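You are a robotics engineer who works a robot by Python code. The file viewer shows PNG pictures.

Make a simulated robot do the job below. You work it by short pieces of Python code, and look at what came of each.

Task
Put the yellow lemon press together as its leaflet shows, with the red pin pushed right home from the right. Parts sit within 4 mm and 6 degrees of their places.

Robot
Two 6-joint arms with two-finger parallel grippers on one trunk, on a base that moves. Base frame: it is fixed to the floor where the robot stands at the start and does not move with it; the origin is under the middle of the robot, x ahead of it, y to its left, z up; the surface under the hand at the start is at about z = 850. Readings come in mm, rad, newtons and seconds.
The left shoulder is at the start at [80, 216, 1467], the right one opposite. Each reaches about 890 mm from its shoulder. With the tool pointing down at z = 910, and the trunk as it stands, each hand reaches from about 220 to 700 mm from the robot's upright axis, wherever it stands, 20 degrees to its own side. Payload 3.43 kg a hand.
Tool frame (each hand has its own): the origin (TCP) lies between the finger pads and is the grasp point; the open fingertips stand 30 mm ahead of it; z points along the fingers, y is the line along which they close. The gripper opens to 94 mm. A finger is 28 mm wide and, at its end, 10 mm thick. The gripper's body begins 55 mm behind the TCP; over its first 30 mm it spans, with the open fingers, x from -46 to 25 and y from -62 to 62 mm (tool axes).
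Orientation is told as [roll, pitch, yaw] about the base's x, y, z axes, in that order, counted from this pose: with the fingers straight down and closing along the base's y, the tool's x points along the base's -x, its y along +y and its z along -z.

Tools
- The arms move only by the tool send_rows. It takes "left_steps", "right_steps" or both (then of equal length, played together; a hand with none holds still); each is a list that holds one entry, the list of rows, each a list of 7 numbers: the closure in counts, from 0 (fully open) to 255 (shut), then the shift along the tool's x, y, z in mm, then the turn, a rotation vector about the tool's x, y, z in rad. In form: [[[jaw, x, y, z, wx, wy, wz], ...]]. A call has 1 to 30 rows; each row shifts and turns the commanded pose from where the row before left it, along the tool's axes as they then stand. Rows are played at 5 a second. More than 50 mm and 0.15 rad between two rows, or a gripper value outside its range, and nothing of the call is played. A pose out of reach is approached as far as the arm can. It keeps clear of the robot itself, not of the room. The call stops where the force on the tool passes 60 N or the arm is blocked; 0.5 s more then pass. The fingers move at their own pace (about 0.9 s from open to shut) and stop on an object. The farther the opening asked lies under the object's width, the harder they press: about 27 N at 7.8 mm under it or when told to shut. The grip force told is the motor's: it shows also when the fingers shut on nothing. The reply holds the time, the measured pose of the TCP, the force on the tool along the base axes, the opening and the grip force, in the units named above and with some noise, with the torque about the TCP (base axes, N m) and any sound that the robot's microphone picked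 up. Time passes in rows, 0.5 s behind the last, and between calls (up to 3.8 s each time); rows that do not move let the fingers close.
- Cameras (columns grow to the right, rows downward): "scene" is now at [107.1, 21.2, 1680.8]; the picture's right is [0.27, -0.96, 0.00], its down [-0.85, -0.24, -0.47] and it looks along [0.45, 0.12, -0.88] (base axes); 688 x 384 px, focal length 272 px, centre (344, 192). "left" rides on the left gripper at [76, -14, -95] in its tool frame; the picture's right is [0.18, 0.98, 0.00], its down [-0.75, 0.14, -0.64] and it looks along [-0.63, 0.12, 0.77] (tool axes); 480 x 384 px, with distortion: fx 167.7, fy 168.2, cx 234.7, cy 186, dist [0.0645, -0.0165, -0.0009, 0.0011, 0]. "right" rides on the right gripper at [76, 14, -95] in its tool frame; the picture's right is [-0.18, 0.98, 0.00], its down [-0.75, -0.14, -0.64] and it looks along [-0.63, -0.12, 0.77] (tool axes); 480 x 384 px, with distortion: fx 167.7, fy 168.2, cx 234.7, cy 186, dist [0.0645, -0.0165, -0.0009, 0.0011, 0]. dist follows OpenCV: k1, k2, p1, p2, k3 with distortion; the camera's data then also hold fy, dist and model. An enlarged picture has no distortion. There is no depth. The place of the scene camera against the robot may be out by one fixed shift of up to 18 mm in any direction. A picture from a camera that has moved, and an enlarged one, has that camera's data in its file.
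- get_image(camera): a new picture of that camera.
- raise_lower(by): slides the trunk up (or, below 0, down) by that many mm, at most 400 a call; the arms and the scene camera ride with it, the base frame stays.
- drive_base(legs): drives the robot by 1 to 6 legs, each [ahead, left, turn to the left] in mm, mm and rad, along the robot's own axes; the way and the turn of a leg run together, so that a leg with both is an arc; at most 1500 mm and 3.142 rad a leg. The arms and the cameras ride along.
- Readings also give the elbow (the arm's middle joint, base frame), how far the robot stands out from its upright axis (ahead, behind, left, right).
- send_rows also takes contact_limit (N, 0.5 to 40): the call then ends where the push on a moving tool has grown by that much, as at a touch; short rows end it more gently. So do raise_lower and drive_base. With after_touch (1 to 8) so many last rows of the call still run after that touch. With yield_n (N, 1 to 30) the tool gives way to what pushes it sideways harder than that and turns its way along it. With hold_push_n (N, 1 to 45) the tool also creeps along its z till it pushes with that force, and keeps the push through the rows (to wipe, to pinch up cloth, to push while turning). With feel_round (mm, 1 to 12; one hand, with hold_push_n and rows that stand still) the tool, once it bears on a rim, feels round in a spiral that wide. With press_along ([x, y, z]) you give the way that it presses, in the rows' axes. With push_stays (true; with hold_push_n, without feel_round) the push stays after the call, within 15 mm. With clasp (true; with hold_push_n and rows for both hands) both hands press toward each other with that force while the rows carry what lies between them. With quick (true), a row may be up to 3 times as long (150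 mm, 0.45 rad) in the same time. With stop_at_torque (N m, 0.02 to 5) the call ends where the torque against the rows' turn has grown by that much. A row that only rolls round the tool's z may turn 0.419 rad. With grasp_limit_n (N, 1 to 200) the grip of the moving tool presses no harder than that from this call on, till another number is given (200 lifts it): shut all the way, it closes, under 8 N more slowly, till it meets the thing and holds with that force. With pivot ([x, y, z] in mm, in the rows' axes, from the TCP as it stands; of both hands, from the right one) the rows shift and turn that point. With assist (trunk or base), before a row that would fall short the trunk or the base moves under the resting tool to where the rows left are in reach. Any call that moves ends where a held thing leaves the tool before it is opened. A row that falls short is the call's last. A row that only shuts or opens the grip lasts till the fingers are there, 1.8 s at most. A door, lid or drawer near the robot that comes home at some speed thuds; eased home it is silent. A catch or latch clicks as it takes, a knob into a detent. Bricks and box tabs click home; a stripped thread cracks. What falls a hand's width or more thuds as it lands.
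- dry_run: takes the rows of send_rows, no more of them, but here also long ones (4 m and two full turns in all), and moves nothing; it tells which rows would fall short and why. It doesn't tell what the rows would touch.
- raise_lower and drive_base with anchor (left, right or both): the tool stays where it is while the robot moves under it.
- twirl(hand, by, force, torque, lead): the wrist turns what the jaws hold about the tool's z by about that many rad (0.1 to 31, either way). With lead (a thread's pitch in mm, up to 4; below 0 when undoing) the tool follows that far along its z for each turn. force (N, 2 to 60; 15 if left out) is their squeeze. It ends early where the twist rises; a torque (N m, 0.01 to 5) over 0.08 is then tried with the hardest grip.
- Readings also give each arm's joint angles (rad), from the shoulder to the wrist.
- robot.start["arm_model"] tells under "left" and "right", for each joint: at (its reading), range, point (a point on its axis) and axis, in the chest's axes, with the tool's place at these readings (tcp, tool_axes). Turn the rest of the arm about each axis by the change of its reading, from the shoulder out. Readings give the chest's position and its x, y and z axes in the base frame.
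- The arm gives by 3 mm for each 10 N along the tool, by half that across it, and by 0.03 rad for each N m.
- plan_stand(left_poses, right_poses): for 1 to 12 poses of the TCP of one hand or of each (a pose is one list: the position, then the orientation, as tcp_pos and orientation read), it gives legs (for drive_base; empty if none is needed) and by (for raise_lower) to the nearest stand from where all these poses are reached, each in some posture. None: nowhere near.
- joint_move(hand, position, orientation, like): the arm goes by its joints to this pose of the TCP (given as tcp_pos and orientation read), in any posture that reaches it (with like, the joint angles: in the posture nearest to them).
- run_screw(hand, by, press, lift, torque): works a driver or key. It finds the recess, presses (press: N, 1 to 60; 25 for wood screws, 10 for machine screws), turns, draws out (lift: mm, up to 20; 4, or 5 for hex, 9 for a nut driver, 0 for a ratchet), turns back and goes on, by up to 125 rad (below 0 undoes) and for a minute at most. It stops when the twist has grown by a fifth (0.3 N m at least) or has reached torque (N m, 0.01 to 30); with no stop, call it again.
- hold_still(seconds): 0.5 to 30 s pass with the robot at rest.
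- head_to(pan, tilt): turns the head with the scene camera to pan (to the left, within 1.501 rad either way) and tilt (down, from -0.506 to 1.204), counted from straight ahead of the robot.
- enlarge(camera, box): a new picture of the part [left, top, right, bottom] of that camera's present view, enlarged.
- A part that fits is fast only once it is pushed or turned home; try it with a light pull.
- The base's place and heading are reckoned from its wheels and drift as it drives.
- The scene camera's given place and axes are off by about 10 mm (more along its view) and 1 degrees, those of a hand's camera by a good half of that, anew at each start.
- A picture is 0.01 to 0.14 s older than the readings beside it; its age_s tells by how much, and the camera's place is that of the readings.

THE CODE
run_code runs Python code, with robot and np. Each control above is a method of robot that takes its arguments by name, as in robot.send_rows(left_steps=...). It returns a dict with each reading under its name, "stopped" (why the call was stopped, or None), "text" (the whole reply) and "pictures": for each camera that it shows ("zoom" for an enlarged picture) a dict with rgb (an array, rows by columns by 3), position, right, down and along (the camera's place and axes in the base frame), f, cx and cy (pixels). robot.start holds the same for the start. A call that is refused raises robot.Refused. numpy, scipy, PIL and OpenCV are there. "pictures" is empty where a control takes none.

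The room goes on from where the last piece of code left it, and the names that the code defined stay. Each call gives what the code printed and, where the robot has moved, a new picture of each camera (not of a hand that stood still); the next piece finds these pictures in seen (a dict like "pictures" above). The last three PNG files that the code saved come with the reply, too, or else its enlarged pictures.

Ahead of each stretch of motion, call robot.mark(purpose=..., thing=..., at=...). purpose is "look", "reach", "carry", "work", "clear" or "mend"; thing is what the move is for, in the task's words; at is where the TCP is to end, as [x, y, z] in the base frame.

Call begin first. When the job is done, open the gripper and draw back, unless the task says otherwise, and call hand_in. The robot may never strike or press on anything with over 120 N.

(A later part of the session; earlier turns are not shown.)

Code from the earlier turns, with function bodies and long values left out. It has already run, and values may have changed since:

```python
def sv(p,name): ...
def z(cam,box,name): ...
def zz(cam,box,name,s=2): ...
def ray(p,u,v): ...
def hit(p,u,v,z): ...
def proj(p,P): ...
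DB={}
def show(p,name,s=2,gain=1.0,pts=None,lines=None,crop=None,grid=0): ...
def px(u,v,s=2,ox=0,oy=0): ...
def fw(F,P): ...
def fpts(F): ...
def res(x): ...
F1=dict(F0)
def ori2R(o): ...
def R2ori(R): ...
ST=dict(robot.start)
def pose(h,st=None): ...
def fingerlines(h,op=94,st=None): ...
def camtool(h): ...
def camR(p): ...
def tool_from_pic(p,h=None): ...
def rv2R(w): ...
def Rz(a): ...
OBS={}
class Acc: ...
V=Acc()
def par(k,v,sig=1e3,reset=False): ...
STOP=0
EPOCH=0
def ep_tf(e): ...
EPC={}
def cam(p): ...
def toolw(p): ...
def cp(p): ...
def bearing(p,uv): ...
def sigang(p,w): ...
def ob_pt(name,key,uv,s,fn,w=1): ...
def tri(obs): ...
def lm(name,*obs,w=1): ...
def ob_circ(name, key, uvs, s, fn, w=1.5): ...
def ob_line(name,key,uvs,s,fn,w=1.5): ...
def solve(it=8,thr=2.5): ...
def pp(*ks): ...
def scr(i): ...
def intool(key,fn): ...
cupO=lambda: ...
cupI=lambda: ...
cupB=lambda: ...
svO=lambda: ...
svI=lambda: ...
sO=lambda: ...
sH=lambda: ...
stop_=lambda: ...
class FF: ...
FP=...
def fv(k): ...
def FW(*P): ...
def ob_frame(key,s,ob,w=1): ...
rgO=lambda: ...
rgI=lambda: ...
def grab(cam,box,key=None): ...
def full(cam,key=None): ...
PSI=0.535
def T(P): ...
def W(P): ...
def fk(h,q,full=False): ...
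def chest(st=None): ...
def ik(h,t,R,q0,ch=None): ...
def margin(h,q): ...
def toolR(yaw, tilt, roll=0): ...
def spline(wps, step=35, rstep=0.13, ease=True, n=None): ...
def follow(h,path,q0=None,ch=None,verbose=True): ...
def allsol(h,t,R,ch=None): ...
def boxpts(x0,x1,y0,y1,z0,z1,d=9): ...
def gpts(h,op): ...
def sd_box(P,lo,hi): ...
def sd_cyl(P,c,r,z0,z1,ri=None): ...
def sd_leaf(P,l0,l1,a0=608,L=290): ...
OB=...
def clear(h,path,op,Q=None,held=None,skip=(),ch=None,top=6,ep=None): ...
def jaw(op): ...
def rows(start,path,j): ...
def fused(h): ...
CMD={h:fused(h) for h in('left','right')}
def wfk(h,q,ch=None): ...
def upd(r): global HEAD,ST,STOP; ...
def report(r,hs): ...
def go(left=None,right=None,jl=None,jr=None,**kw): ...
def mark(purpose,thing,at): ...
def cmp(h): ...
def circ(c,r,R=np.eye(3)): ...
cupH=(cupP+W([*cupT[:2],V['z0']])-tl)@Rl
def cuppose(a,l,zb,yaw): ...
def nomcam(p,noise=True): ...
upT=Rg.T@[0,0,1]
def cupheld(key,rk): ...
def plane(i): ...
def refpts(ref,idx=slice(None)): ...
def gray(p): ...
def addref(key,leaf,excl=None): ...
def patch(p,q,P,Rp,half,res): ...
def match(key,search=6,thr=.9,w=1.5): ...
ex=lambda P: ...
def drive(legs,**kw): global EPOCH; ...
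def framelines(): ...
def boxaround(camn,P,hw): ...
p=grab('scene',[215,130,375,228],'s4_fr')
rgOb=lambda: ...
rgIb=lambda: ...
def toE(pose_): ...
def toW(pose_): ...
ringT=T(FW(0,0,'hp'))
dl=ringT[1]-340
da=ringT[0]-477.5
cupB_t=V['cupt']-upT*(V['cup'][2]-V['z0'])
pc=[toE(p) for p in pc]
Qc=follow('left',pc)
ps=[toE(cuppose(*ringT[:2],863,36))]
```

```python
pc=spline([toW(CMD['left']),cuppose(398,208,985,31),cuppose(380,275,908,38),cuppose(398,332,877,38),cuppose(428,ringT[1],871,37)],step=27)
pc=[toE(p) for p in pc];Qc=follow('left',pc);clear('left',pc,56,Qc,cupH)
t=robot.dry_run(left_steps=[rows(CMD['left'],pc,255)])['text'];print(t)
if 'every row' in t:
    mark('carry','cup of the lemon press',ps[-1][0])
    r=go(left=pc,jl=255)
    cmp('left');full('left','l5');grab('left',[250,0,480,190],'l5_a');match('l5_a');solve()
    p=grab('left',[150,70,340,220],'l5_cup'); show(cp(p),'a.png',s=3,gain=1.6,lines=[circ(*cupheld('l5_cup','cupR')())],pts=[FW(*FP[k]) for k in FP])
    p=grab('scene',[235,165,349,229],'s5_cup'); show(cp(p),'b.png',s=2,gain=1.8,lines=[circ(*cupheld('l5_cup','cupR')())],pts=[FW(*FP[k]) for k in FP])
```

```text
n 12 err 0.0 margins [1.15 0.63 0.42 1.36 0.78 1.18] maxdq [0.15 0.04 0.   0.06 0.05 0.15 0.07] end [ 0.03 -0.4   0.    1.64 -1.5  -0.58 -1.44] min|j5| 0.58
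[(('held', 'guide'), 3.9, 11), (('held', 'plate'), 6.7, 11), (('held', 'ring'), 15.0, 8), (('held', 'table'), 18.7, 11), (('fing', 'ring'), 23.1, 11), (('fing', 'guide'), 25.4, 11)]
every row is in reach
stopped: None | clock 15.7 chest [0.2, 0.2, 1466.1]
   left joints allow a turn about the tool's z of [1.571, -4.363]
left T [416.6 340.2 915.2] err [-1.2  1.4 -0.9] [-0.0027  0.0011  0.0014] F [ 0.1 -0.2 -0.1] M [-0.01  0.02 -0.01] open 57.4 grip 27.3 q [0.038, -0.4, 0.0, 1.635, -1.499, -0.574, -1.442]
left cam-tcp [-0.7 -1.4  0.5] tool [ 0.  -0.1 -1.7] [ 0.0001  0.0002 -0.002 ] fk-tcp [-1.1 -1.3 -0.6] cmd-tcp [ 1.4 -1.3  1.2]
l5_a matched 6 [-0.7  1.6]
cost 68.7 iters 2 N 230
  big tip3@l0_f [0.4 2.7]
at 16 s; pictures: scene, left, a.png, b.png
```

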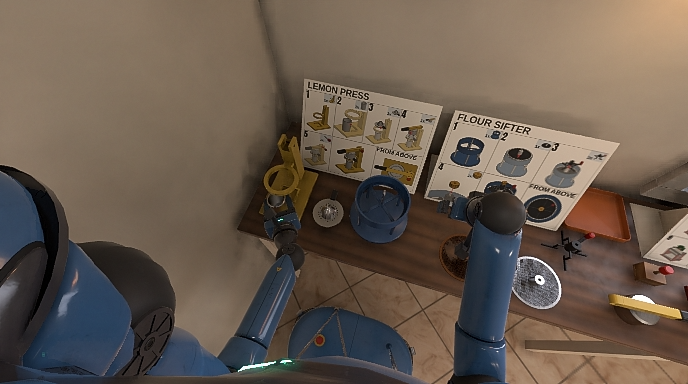

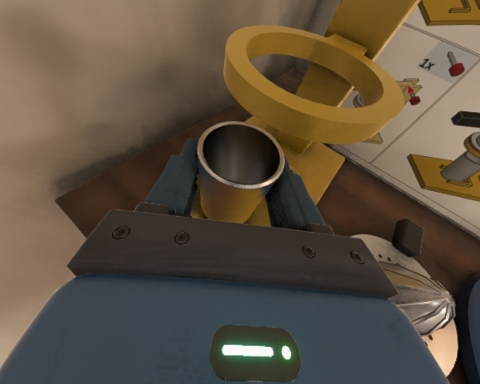

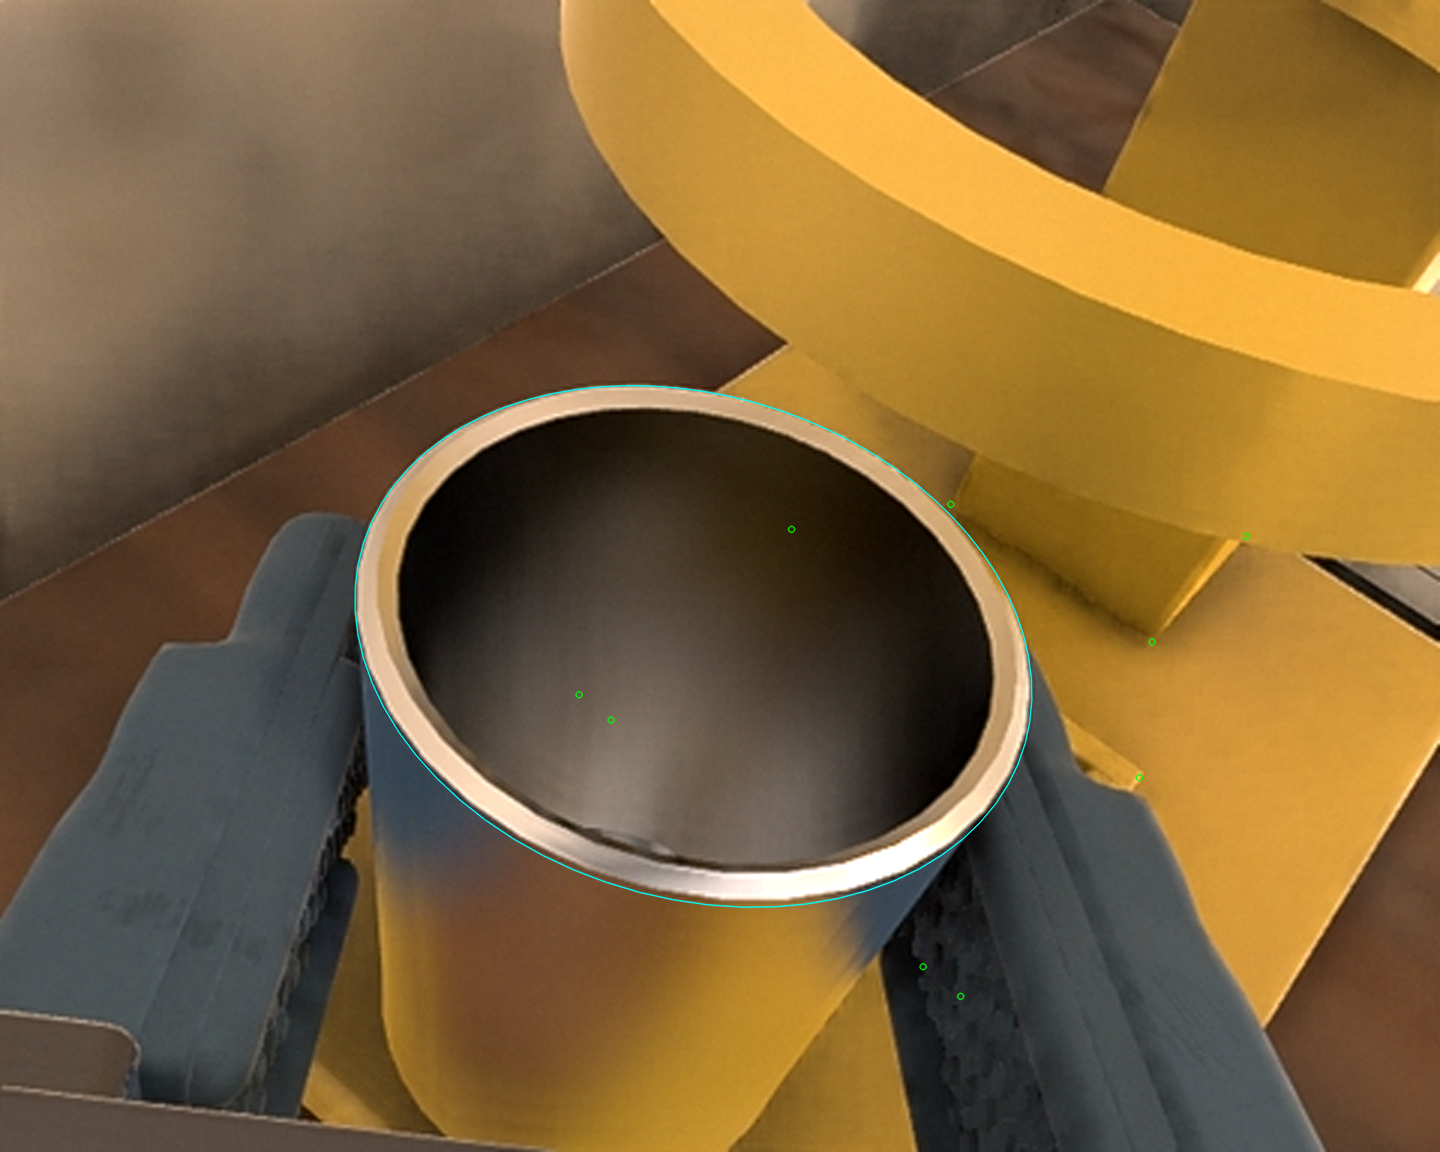

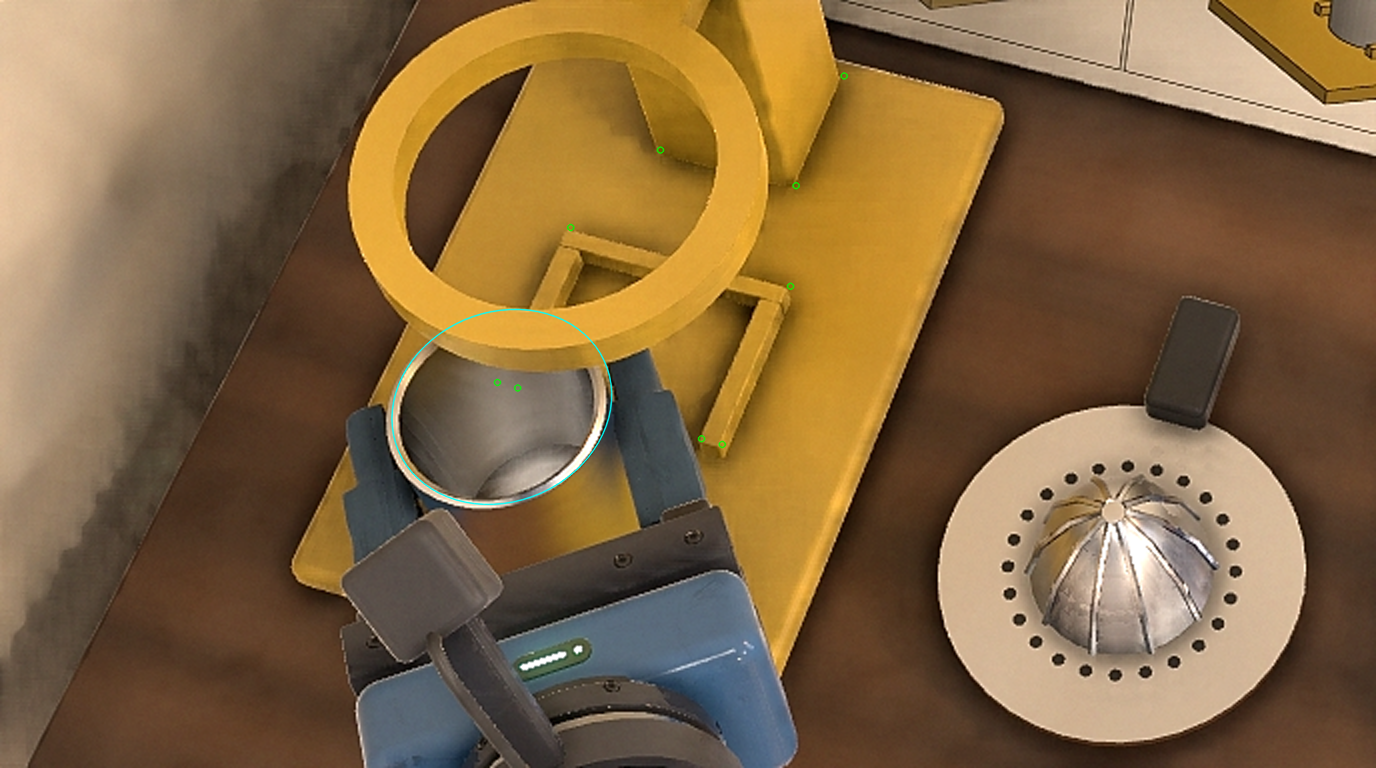

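```python
p=grab('left',[215,10,415,160],'l5_ring'); show(cp(p),'a.png',s=3,gain=1.6)
p=grab('left',[340,200,480,350],'l5_str'); show(cp(p),'b.png',s=3,gain=1.6,lines=[circ(*sO())],pts=[V['hBL'],V['hBR'],stop_()])
```

```text
at 16 s; pictures: a.png, b.png
```

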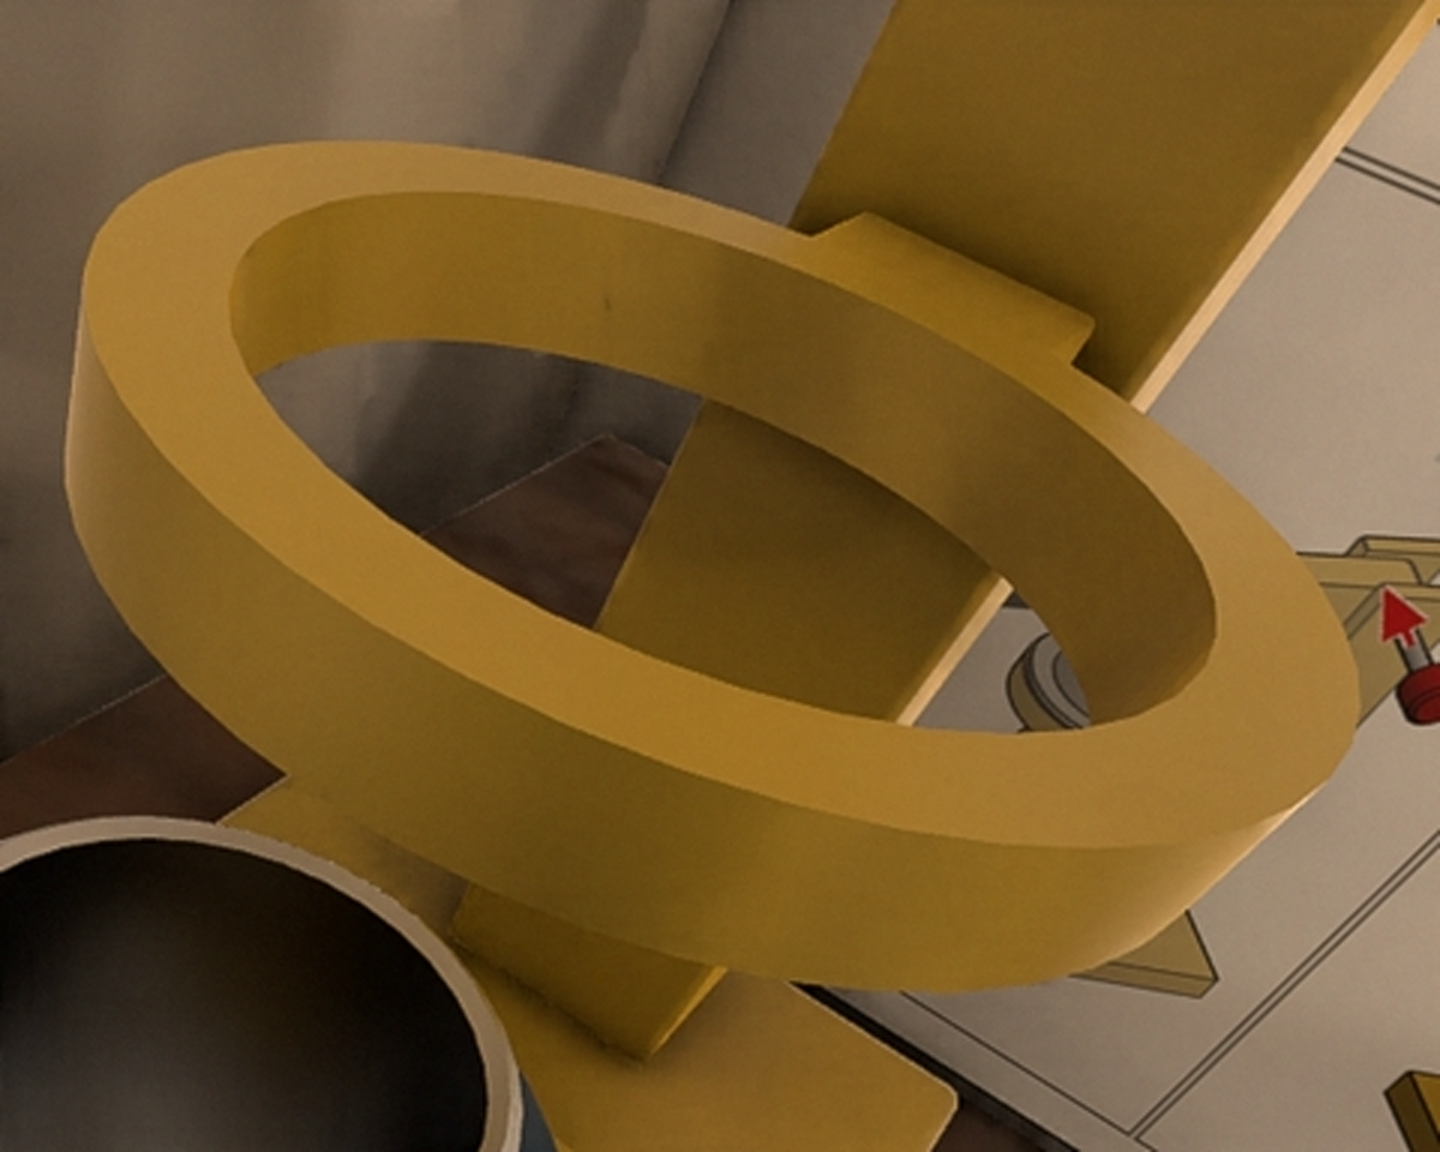

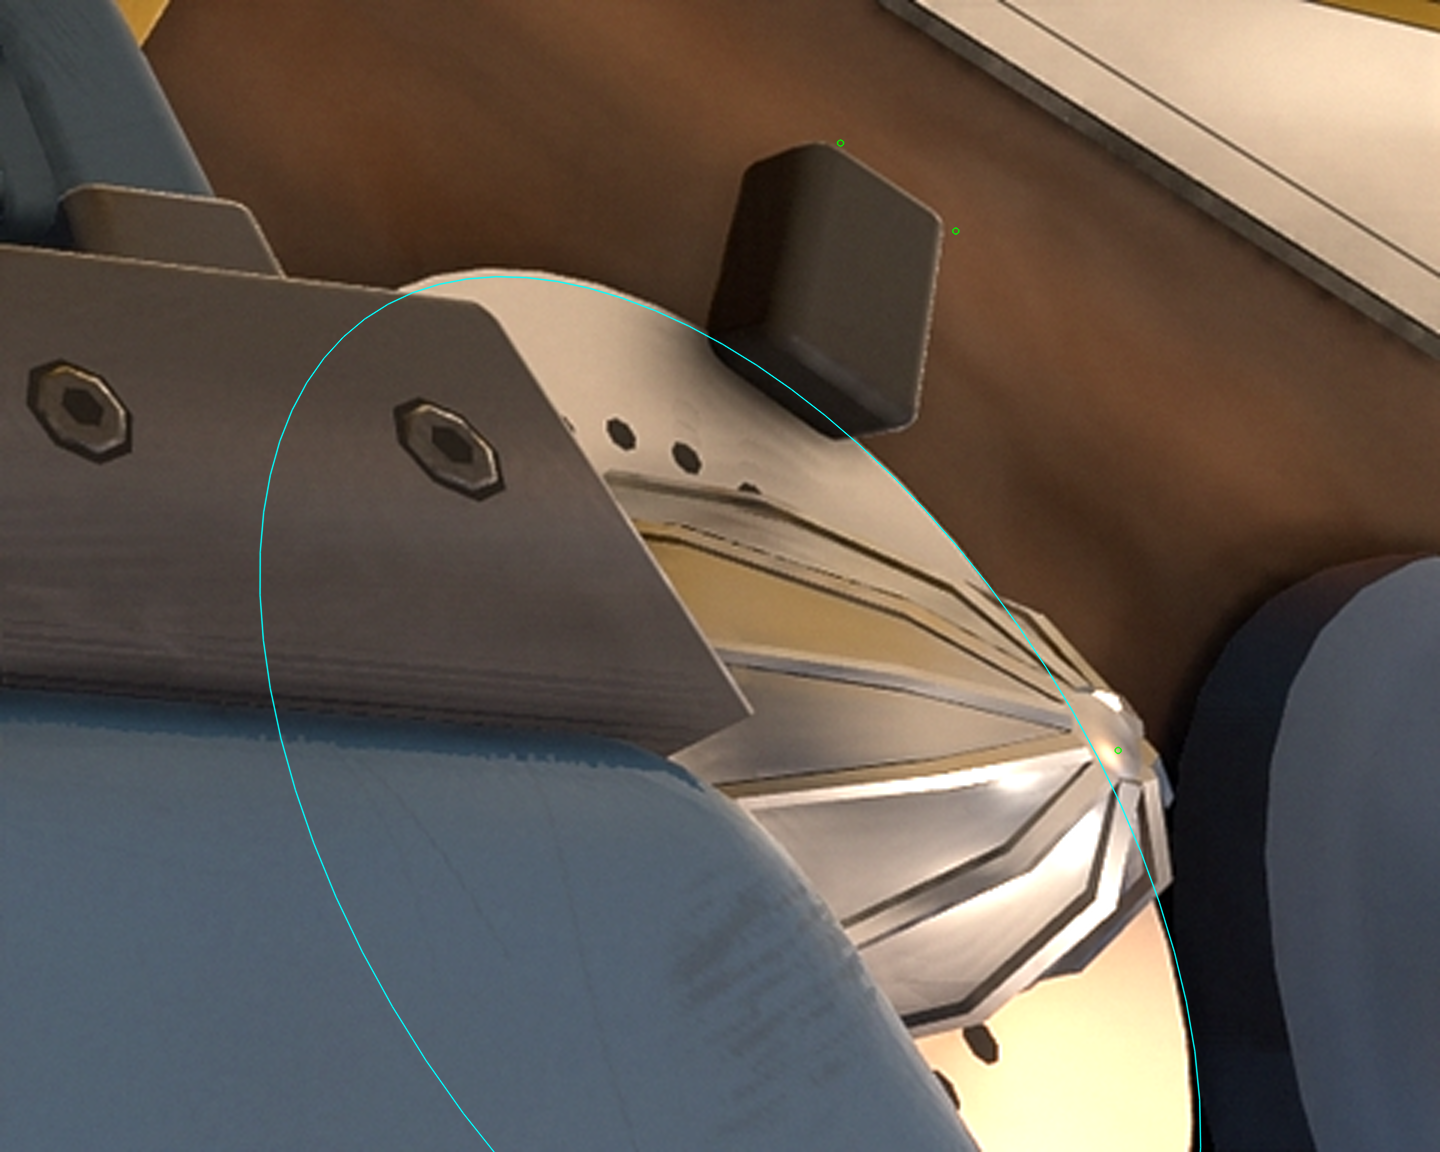

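```python
ob_circ('rgO','l5_ring',[(83,295),(350,141),(660,187),(1359,700),(1060,848),(550,716),(200,500),(1250,500)],3,rgO)
ob_circ('rgI','l5_ring',[(229,305),(430,192),(1216,615),(1010,734),(595,630),(1000,372)],3,rgI)
ob_circ('rgOb','l5_ring',[(165,675),(950,992),(590,929)],3,rgOb);ob_circ('rgIb','l5_ring',[(430,340),(700,396),(1005,579)],3,rgIb)
ob_frame('l5_cup',3,dict(gBR=(1143,771),cFR=(1157,637)),w=2)
ob_frame('s5_cup',2,dict(gBR=(790,286),gBL=(569,227),gFRi=(701,440),gFRo=(723,446)))
ob_circ('rgO','s5_cup',[(348,195),(525,349)],2,rgO);ob_circ('rgI','s5_cup',[(530,309),(718,155),(585,32)],2,rgI)
ob_pt('Lscr2','s5_cup',(622,559),2,intool('l5',lambda:scr(2)));ob_pt('Lscr3','s5_cup',(693,538),2,intool('l5',lambda:scr(3)))
ob_circ('hO','s5_cup',[(386,420),(480,509),(612,400),(560,482)],2,cupheld('l5_cup','cupR'))
ob_circ('sO','s5_cup',[(938,578),(1122,743),(1306,570),(1100,406)],2,sO)
ob_circ('sH','s5_cup',[(1128,466),(1071,478),(1027,515),(1008,566),(1019,619),(1058,659),(1116,675),(1174,662),(1218,624),(1235,571),(1223,519),(1184,481)],2,sH)
ob_pt('stop','s5_cup',(1113,510),2,stop_)
ob_circ('sO','l5_str',[(500,268),(680,314),(1192,1120)],3,sO);ob_circ('sH','l5_str',[(621,433),(686,458),(982,1044)],3,sH)
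# tab of the strainer
par('tyaw',PSI,.2);par('tw',8);par('tx1',80);par('tx0',46);par('tz1',9);par('tz0',-1)
def SW(x,y,z): return V['str']+Rz(V['tyaw'])@np.array([x,y,z])
def tedge(sy,zk): return lambda:(SW(40,sy*V['tw'],V[zk]),SW(80,sy*V['tw'],V[zk]))
def tend(xk,zk): return lambda:(SW(V[xk],-8,V[zk] if zk else 0),SW(V[xk],8,V[zk] if zk else 0))
ob_line('tLt','s5_cup',[(1177,310),(1147,395)],2,tedge(1,'tz1'));ob_line('tRb','s5_cup',[(1237,340),(1209,420)],2,tedge(-1,'tz0'));ob_line('tE','s5_cup',[(1190,297),(1232,307)],2,tend('tx1','tz1'))
ob_line('tLb','l5_str',[(738,190),(712,310)],3,tedge(1,'tz0'));ob_line('tRt','l5_str',[(942,240),(921,400)],3,tedge(-1,'tz1'));ob_line('tE','l5_str',[(845,152),(930,204)],3,tend('tx1','tz1'));ob_line('tS','l5_str',[(730,365),(820,430)],3,tend('tx0',None),w=3)
ob_line('tLt','l0_str',[(524,545),(498,665)],2,tedge(1,'tz1'));ob_line('tRb','l0_str',[(399,565),(386,665)],2,tedge(-1,'tz0'));ob_line('tE','l0_str',[(425,694),(485,680)],2,tend('tx1','tz1'))
for k in list(OBS):
    if k.startswith('hB'): OBS.pop(k)
solve();pp('z0','Fhp','Fgi','Fgo','Fxg','cupR','cupRb','cupt','n_left_%d'%STOP,'tyaw','tw','tx0','tx1','tz0','tz1','strR','cleft','screw');print(T(V['str']))
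cupB_t=V['cupt']-upT*(V['cup'][2]-V['z0']);tw_,Rw_=toolw(DB['l5']);cb=tw_+Rw_@cupB_t
print('cup bottom',T(cb).round(1),'target',T(FW(0,0,'hp')).round(1),'guide top',FW(0,0,'hg')[2],'up',Rw_@upT)
```

```text
cost 87.5 iters 5 N 242
  big tip3@l0_f [0.4 3. ]
z0 [851.9] +- [1.8]
Fhp [13.1] +- [1.6]
Fgi [27.7] +- [0.4]
Fgo [33.9] +- [0.2]
Fxg [33.1] +- [0.4]
cupR [28.] +- [0.1]
cupRb [27.] +- [0.8]
cupt [23.7781  0.486   1.6587] +- [0.6 0.2 1. ]
n_left_5 [-1.2976 -0.3224 -0.598   0.0002  0.0006 -0.0001] +- [0.52  0.603 0.574 0.001 0.001 0.001]
tyaw [0.5402] +- [0.005]
tw [8.4] +- [0.5]
tx0 [46.4] +- [1.1]
tx1 [81.4] +- [0.7]
tz0 [-1.5] +- [1.]
tz1 [8.7] +- [0.8]
strR [50.] +- [0.3]
cleft [ 0.2871  2.1215  2.7287  0.0077 -0.0034  0.0032] +- [0.133 0.318 0.822 0.001 0.001 0.001]
screw [ 23.3  21.5  39.3 -63.1] +- [0.5 0.1 0.2 0.8]
[457.28590636 189.71539806 867.87272084]
cup bottom [425.1 342.6 869.8] target [478.5 341.1 865. ] guide top 870.4994390342686 up [-0.00071868  0.00292613  0.99999546]
at 16 s; pictures: none, as the robot has not moved
```

```python
def rel(h,ds,base=None):
    t,R=base or CMD[h];return [(t+W(d),R) for d in ds]
path=rel('left',[[6,-.7,-1.5],[14,-1.4,-3],[22,-1.5,-3],[30,-1.5,-3],[37,-1.5,-3],[43,-1.5,-3],[48,-1.5,-3],[51,-1.5,-3],[53,-1.5,-3]])
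mark('work','cup into the guide under the ring',path[-1][0])
r=go(left=path,jl=255,contact_limit=4)
print(r['text'][:200])
full('left','l6')
p=grab('scene',[235,165,349,229],'s6_cup'); show(cp(p),'b.png',s=2,gain=1.8,lines=[circ(FW(0,0,V['Fhp']+V['cup'][2]-V['z0']),V['cupR'])],pts=[FW(*FP[k]) for k in FP])
p=grab('left',[110,0,390,225],'l6_cup'); show(cp(p),'a.png',s=3,gain=1.6,lines=[circ(FW(0,0,V['Fhp']+V['cup'][2]-V['z0']),V['cupR']),circ(*rgI()),circ(*rgO())],pts=[FW(*FP[k]) for k in FP])
```

```text
stopped: None | clock 18.4 chest [0.3, 0.2, 1466.1]
   left joints allow a turn about the tool's z of [1.396, -4.363]
left T [470.9 337.6 912.9] err [ 0.1  0.3 -0.2] [-0.0028  0.0012  0.0019] F [0.2 0.1 0.3] M [-0.02  0.   -0.02] open 57.4 grip 27.4 q [0.017, -0.258, 0.0, 1.525, -1.447, -0.597, -1.496]
clock: 18.4
left_tcp_pos: [232.3, 530.5, 913.1]
left_orientation: [0.0, 1.254, -1.957]
left_contact_force: [0.1, 0.2, 0.3]
left_ft_torque: [-0.02, -0.01, -0.02]
left_opening: 57.4
left_finger_force: 2
at 18 s; pictures: scene, left, b.png, a.png
```

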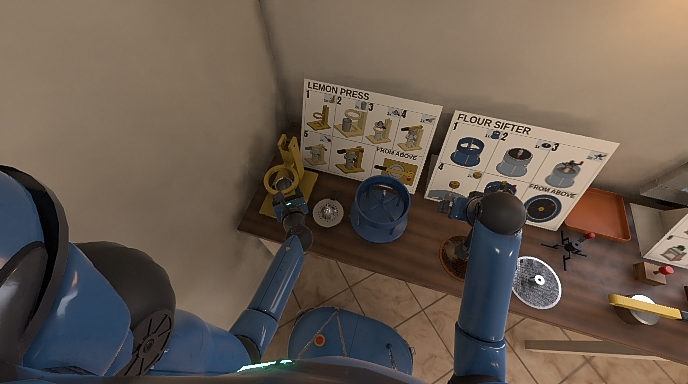

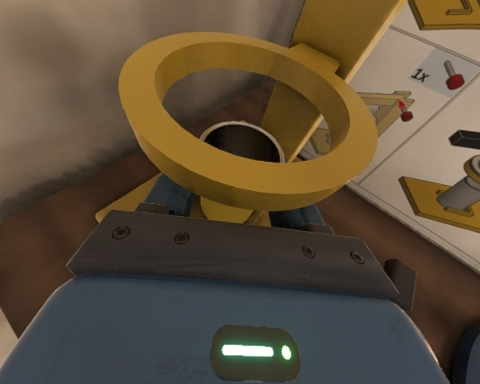

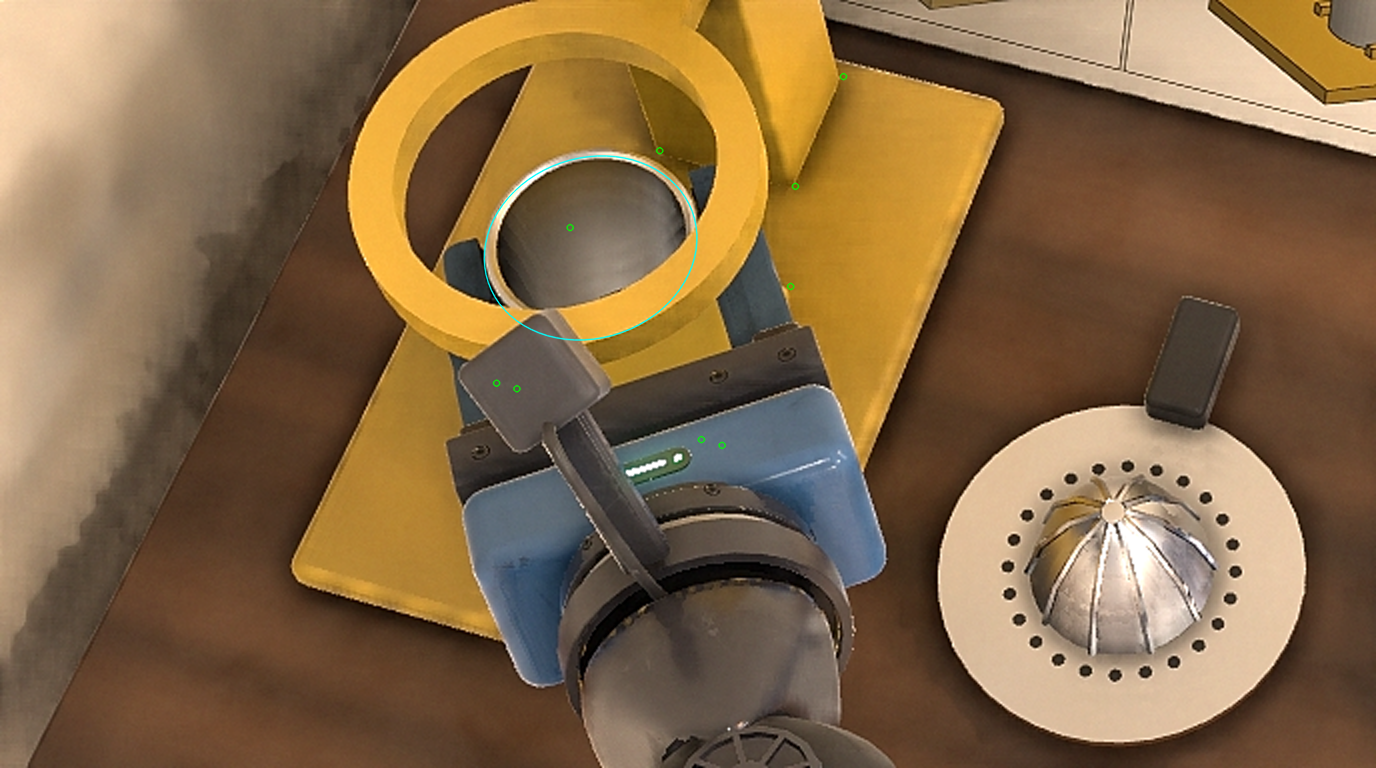

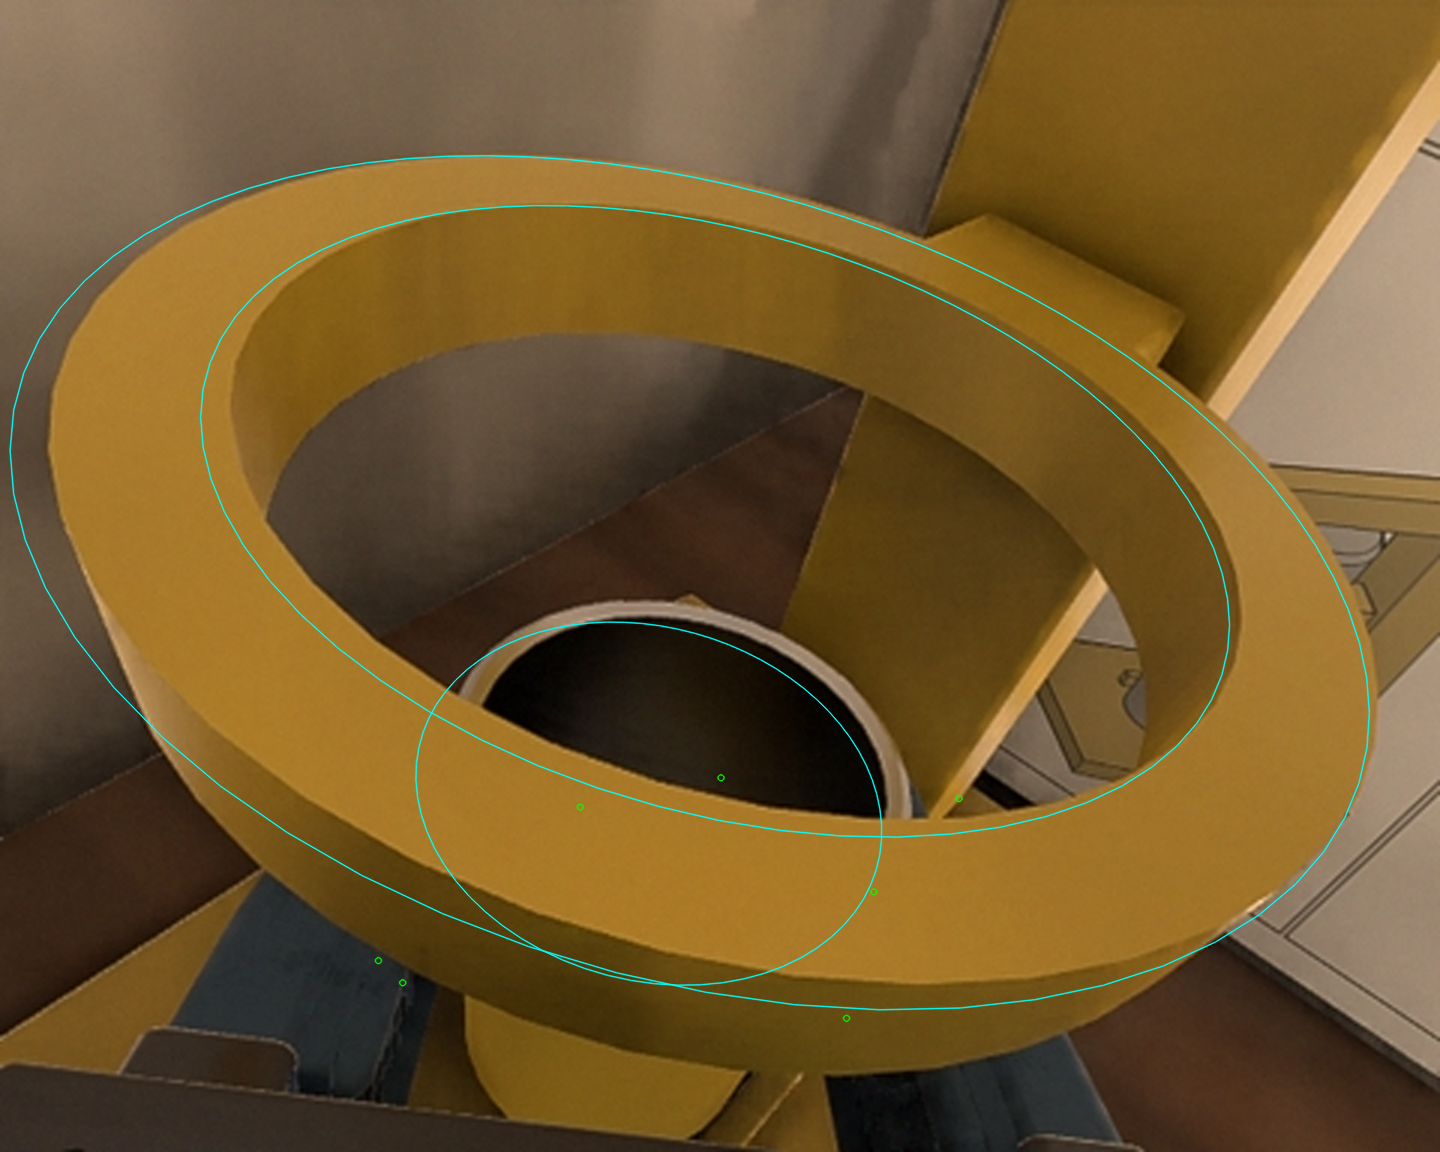

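```python
ob_circ('rgO','l6_cup',[(48,440),(490,157),(925,239),(1378,710),(930,983),(500,897),(1268,465),(140,255)],3,rgO,w=2)
ob_circ('rgI','l6_cup',[(230,410),(550,207),(1242,620),(900,819),(480,706)],3,rgI,w=2)
ob_circ('rgIb','l6_cup',[(580,333),(865,392),(1095,566)],3,rgIb,w=2)
ob_pt('Lscr2','s6_cup',(717,375),2,intool('l6',lambda:scr(2)));ob_pt('Lscr3','s6_cup',(786,354),2,intool('l6',lambda:scr(3)));ob_pt('Lscr0','s6_cup',(481,451),2,intool('l6',lambda:scr(0)))
ob_circ('hO','s6_cup',[(485,255),(600,151),(670,177)],2,cupheld('l6_cup','cupR'))
solve()
cupB_t=V['cupt']-upT*(V['cup'][2]-V['z0']);tw_,Rw_=toolw(DB['l6']);cb=tw_+Rw_@cupB_t
d=T(FW(0,0,'hp')-cb);print('cup bottom',T(cb).round(1),'to go',d.round(1))
if np.abs(d[:2]).max()<1.5:
    path=rel('left',[[0,0,-z_] for z_ in(1,2,2.8,3.5,4.2,4.9,5.6)])
    mark('carry','cup of the lemon press',path[1][0])
    r=go(left=path,jl=255,contact_limit=2)
```

```text
cost 92.3 iters 5 N 254
  big tip3@l0_f [0.4 3.1]
cup bottom [480.  339.8 867.5] to go [-0.9  1.4 -2.7]
stopped: stopped in row 3 (left hand): the force on the tool changed by as much as was asked; the commanded pose now lies on the row's line, as far along as the tool got | clock 19.5 chest [0.2, 0.0, 1466.1]
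   left joints allow a turn about the tool's z of [1.396, -4.363]
   stopped in row 3 (left hand) the force on the tool changed by as much as was asked; the commanded pose now lies on the row's line, as far along as the tool got
left T [470.5 337.4 911.6] err [-0.3 -0.   4.1] [-0.0015  0.0006  0.0013] F [-0.1  0.5  0.6] M [ 0.04 -0.05  0.  ] open 57.4 grip 26.8 q [0.017, -0.257, 0.0, 1.52, -1.457, -0.597, -1.485]
at 20 s; pictures: scene
```

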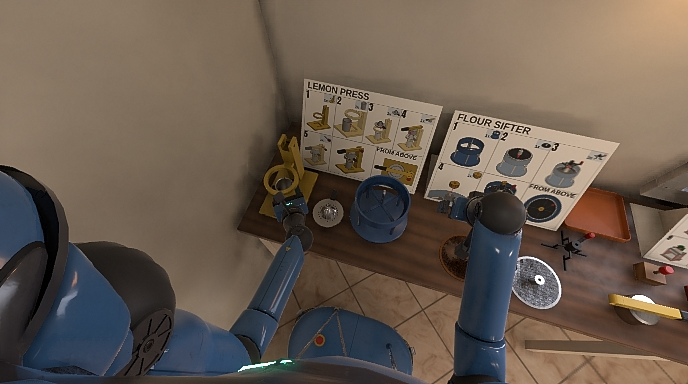

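```python
ringT=T(FW(0,0,'hp'));strT=T(V['str']);dl=ringT[1]-340;da=ringT[0]-477.5
OB.update(cup=lambda P:sd_cyl(P,ringT,28,865,933),ring=lambda P:sd_cyl(P,ringT,52,960,974,40),col=lambda P:sd_box(P-[da,dl,0],[544,319,850],[584,362,1053]),plate=lambda P:sd_box(P-[da,dl,0],[392,270,850],[592,410,865]),
 strainer=lambda P:np.minimum(np.minimum(sd_cyl(P,strT,50,850,868),sd_box(P-strT,[46,-8.4,-2],[82,8.4,9])),np.minimum(sd_cyl(P,strT,26,850,888),sd_cyl(P,strT,18,850,905))))
tyaw=np.degrees(V['tyaw']-PSI);print(tyaw,strT)
Rs=toolR(tyaw,0);ts=SW(68,0,-3+30);tspre=ts+[0,0,42]
t0,R0l=toW(CMD['left']);h37=W([np.cos(np.radians(37)),np.sin(np.radians(37)),0])
w1=(t0-h37*45+[0,0,4],R0l)
q1,_=ik('left',*toE(w1),ST['left_joint angles']);q2,_=ik('left',*toE((tspre,Rs)),[0,.2,0,1.5,0,-1.7,0]);print(q1,q2)
oris=[toW(wfk('left',q1+(q2-q1)*s))[1] for s in(.12,.4,.75)]
wps=[(t0,R0l),w1,(W([420,272,935]),oris[0]),(W([440,225,972]),oris[1]),(W([492,195,972]),oris[2]),(tspre,Rs)]
path=[toE(p) for p in spline(wps,step=25,rstep=.14)];Q=follow('left',path);clear('left',path[:6],78,Q[:6],top=8);clear('left',path[5:],60,Q[5:],top=8)
js=[jaw(78)]+[jaw(78)]*4+list(np.linspace(jaw(70),jaw(40),4))+[jaw(40)]*(len(path)-8)
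path=[CMD['left']]+path
print(len(path),robot.dry_run(left_steps=[rows(CMD['left'],path,js)])['text'])
```

```text
0.28027727030899047 [457.79503651 189.63421245 867.56563574]
[-0.11559517 -0.35007063  0.          1.6043283  -1.44779376 -0.7224942  -1.44494242] [-0.05283113  0.24724526  0.          1.49436286  0.00025668 -1.741814    0.05719283]
n 23 err 0.0 margins [1.43 0.79 0.72 1.4  0.22 1.53] maxdq [0.12 0.05 0.   0.07 0.1  0.14 0.08] end [-0.05  0.25  0.    1.49  0.   -1.74  0.06] min|j5| 0.62
[(('fing', 'cup'), 10.2, 0), (('body', 'ring'), 15.0, 0), (('body', 'strainer'), 17.1, 0), (('fing', 'ring'), 18.9, 5), (('body', 'plate'), 20.2, 0), (('fing', 'guide'), 21.3, 0), (('fing', 'plate'), 24.3, 0), (('fing', 'col'), 29.0, 0)]
[(('body', 'sifter'), 5.3, 10), (('fing', 'strainer'), 16.6, 8), (('fing', 'ring'), 17.5, 0), (('fing', 'sifter'), 23.6, 13), (('fing', 'plate'), 36.9, 0), (('body', 'strainer'), 39.1, 0), (('fing', 'cup'), 41.8, 0), (('body', 'ring'), 43.5, 17)]
24 every row is in reach
at 20 s; pictures: scene
```

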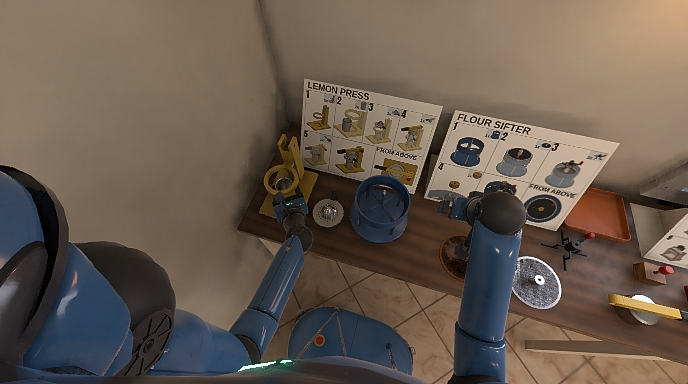

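```python
w2=(W([418,284,930]),oris[0])
pa=[CMD['left']]+[toE(p) for p in spline([(t0,R0l),w1,w2],step=20,rstep=.14)]
pb=[toE(p) for p in spline([w2,(W([432,243,975]),oris[1]),(W([487,203,978]),oris[2]),(tspre,Rs)],step=28,rstep=.14)]
Qa=follow('left',pa);clear('left',pa,78,Qa);Qb=follow('left',pb,Qa[-1]);clear('left',pb,60,Qb)
jb=list(np.linspace(jaw(70),jaw(40),4))+[jaw(40)]*(len(pb)-4)
t=robot.dry_run(left_steps=[rows(CMD['left'],pa+pb,100)])['text'];print(t)
```

```text
n 8 err 0.0 margins [1.57 0.79 0.86 1.4  0.97 1.52] maxdq [0.08 0.04 0.   0.04 0.07 0.12 0.07] end [-0.3  -0.36  0.    1.71 -1.24 -1.03 -1.24] min|j5| 0.6
[(('body', 'ring'), 7.6, 0), (('fing', 'cup'), 9.2, 0), (('fing', 'col'), 17.0, 0), (('body', 'strainer'), 17.0, 1), (('fing', 'ring'), 17.8, 7), (('body', 'plate'), 19.9, 0)]
n 18 err 0.0 margins [1.48 0.8  0.68 1.66 0.21 1.79] maxdq [0.04 0.05 0.   0.08 0.1  0.1  0.09] end [-0.05  0.25  0.    1.49  0.   -1.74  0.06] min|j5| 1.09
[(('fing', 'ring'), 5.6, 1), (('body', 'sifter'), 16.6, 10), (('fing', 'strainer'), 22.9, 9), (('fing', 'sifter'), 28.3, 16), (('fing', 'cup'), 28.4, 0), (('fing', 'plate'), 33.7, 0)]
every row is in reach
at 20 s; pictures: scene
```

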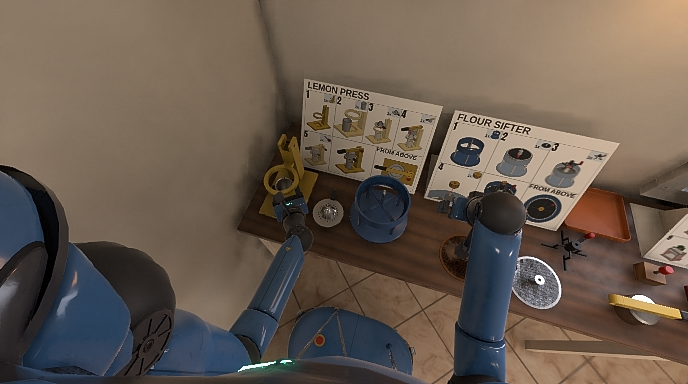

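```python
w2=(W([406,277,932]),oris[0])
pa=[CMD['left']]+[toE(p) for p in spline([(t0,R0l),w1,w2],step=22,rstep=.14)]
pb=[toE(p) for p in spline([w2,(W([422,238,975]),oris[1]),(W([484,202,978]),oris[2]),(tspre,Rs)],step=28,rstep=.14)]
Qa=follow('left',pa);clear('left',pa,78,Qa);Qb=follow('left',pb,Qa[-1]);clear('left',pb,72,Qb)
jb=list(np.linspace(jaw(70),jaw(40),4))+[jaw(40)]*(len(pb)-4)
t=robot.dry_run(left_steps=[rows(CMD['left'],pa+pb,100)])['text'];print(t)
if 'every row' in t:
    mark('clear','cup of the lemon press',pa[-1][0])
    r=go(left=pa,jl=jaw(78))
    if not r['stopped']:
        p=grab('scene',[235,165,349,229],'s8_cup'); show(cp(p),'b.png',s=2,gain=1.8,lines=[circ(FW(0,0,V['Fhp']+V['cup'][2]-V['z0']),V['cupR'])],pts=[FW(*FP[k]) for k in FP])
        p=grab('left',[150,20,370,200],'l8_cup'); show(cp(p),'a.png',s=3,gain=1.6,lines=[circ(FW(0,0,V['Fhp']+V['cup'][2]-V['z0']),V['cupR']),circ(*rgI()),circ(*rgO())],pts=[FW(*FP[k]) for k in FP])
```

```text
n 8 err 0.0 margins [1.52 0.77 0.83 1.4  0.93 1.52] maxdq [0.09 0.04 0.   0.04 0.07 0.12 0.07] end [-0.35 -0.38  0.    1.73 -1.24 -1.08 -1.22] min|j5| 0.6
[(('body', 'ring'), 7.6, 0), (('fing', 'cup'), 9.2, 0), (('fing', 'col'), 17.0, 0), (('body', 'strainer'), 17.1, 1), (('body', 'plate'), 19.9, 0), (('fing', 'ring'), 20.6, 0)]
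n 18 err 0.0 margins [1.45 0.78 0.66 1.66 0.21 1.81] maxdq [0.04 0.05 0.   0.09 0.1  0.09 0.09] end [-0.05  0.25  0.    1.49  0.   -1.74  0.06] min|j5| 1.13
[(('fing', 'ring'), 15.4, 1), (('body', 'sifter'), 16.9, 10), (('fing', 'strainer'), 19.4, 9), (('fing', 'sifter'), 22.1, 14), (('fing', 'plate'), 33.7, 0), (('fing', 'cup'), 41.1, 0)]
every row is in reach
stopped: None | clock 21.8 chest [0.2, 0.1, 1466.1]
   left joints allow a turn about the tool's z of [1.745, -4.189]
left T [403.6 281.1 932.2] err [0.6 1.4 0.2] [ 0.0005  0.0004 -0.0002] F [-1.5 -0.7  0. ] M [-0.03 -0.04  0.  ] open 78.7 grip 0.1 q [-0.347, -0.384, 0.0, 1.731, -1.243, -1.077, -1.218]
at 22 s; pictures: scene, left, b.png, a.png
```

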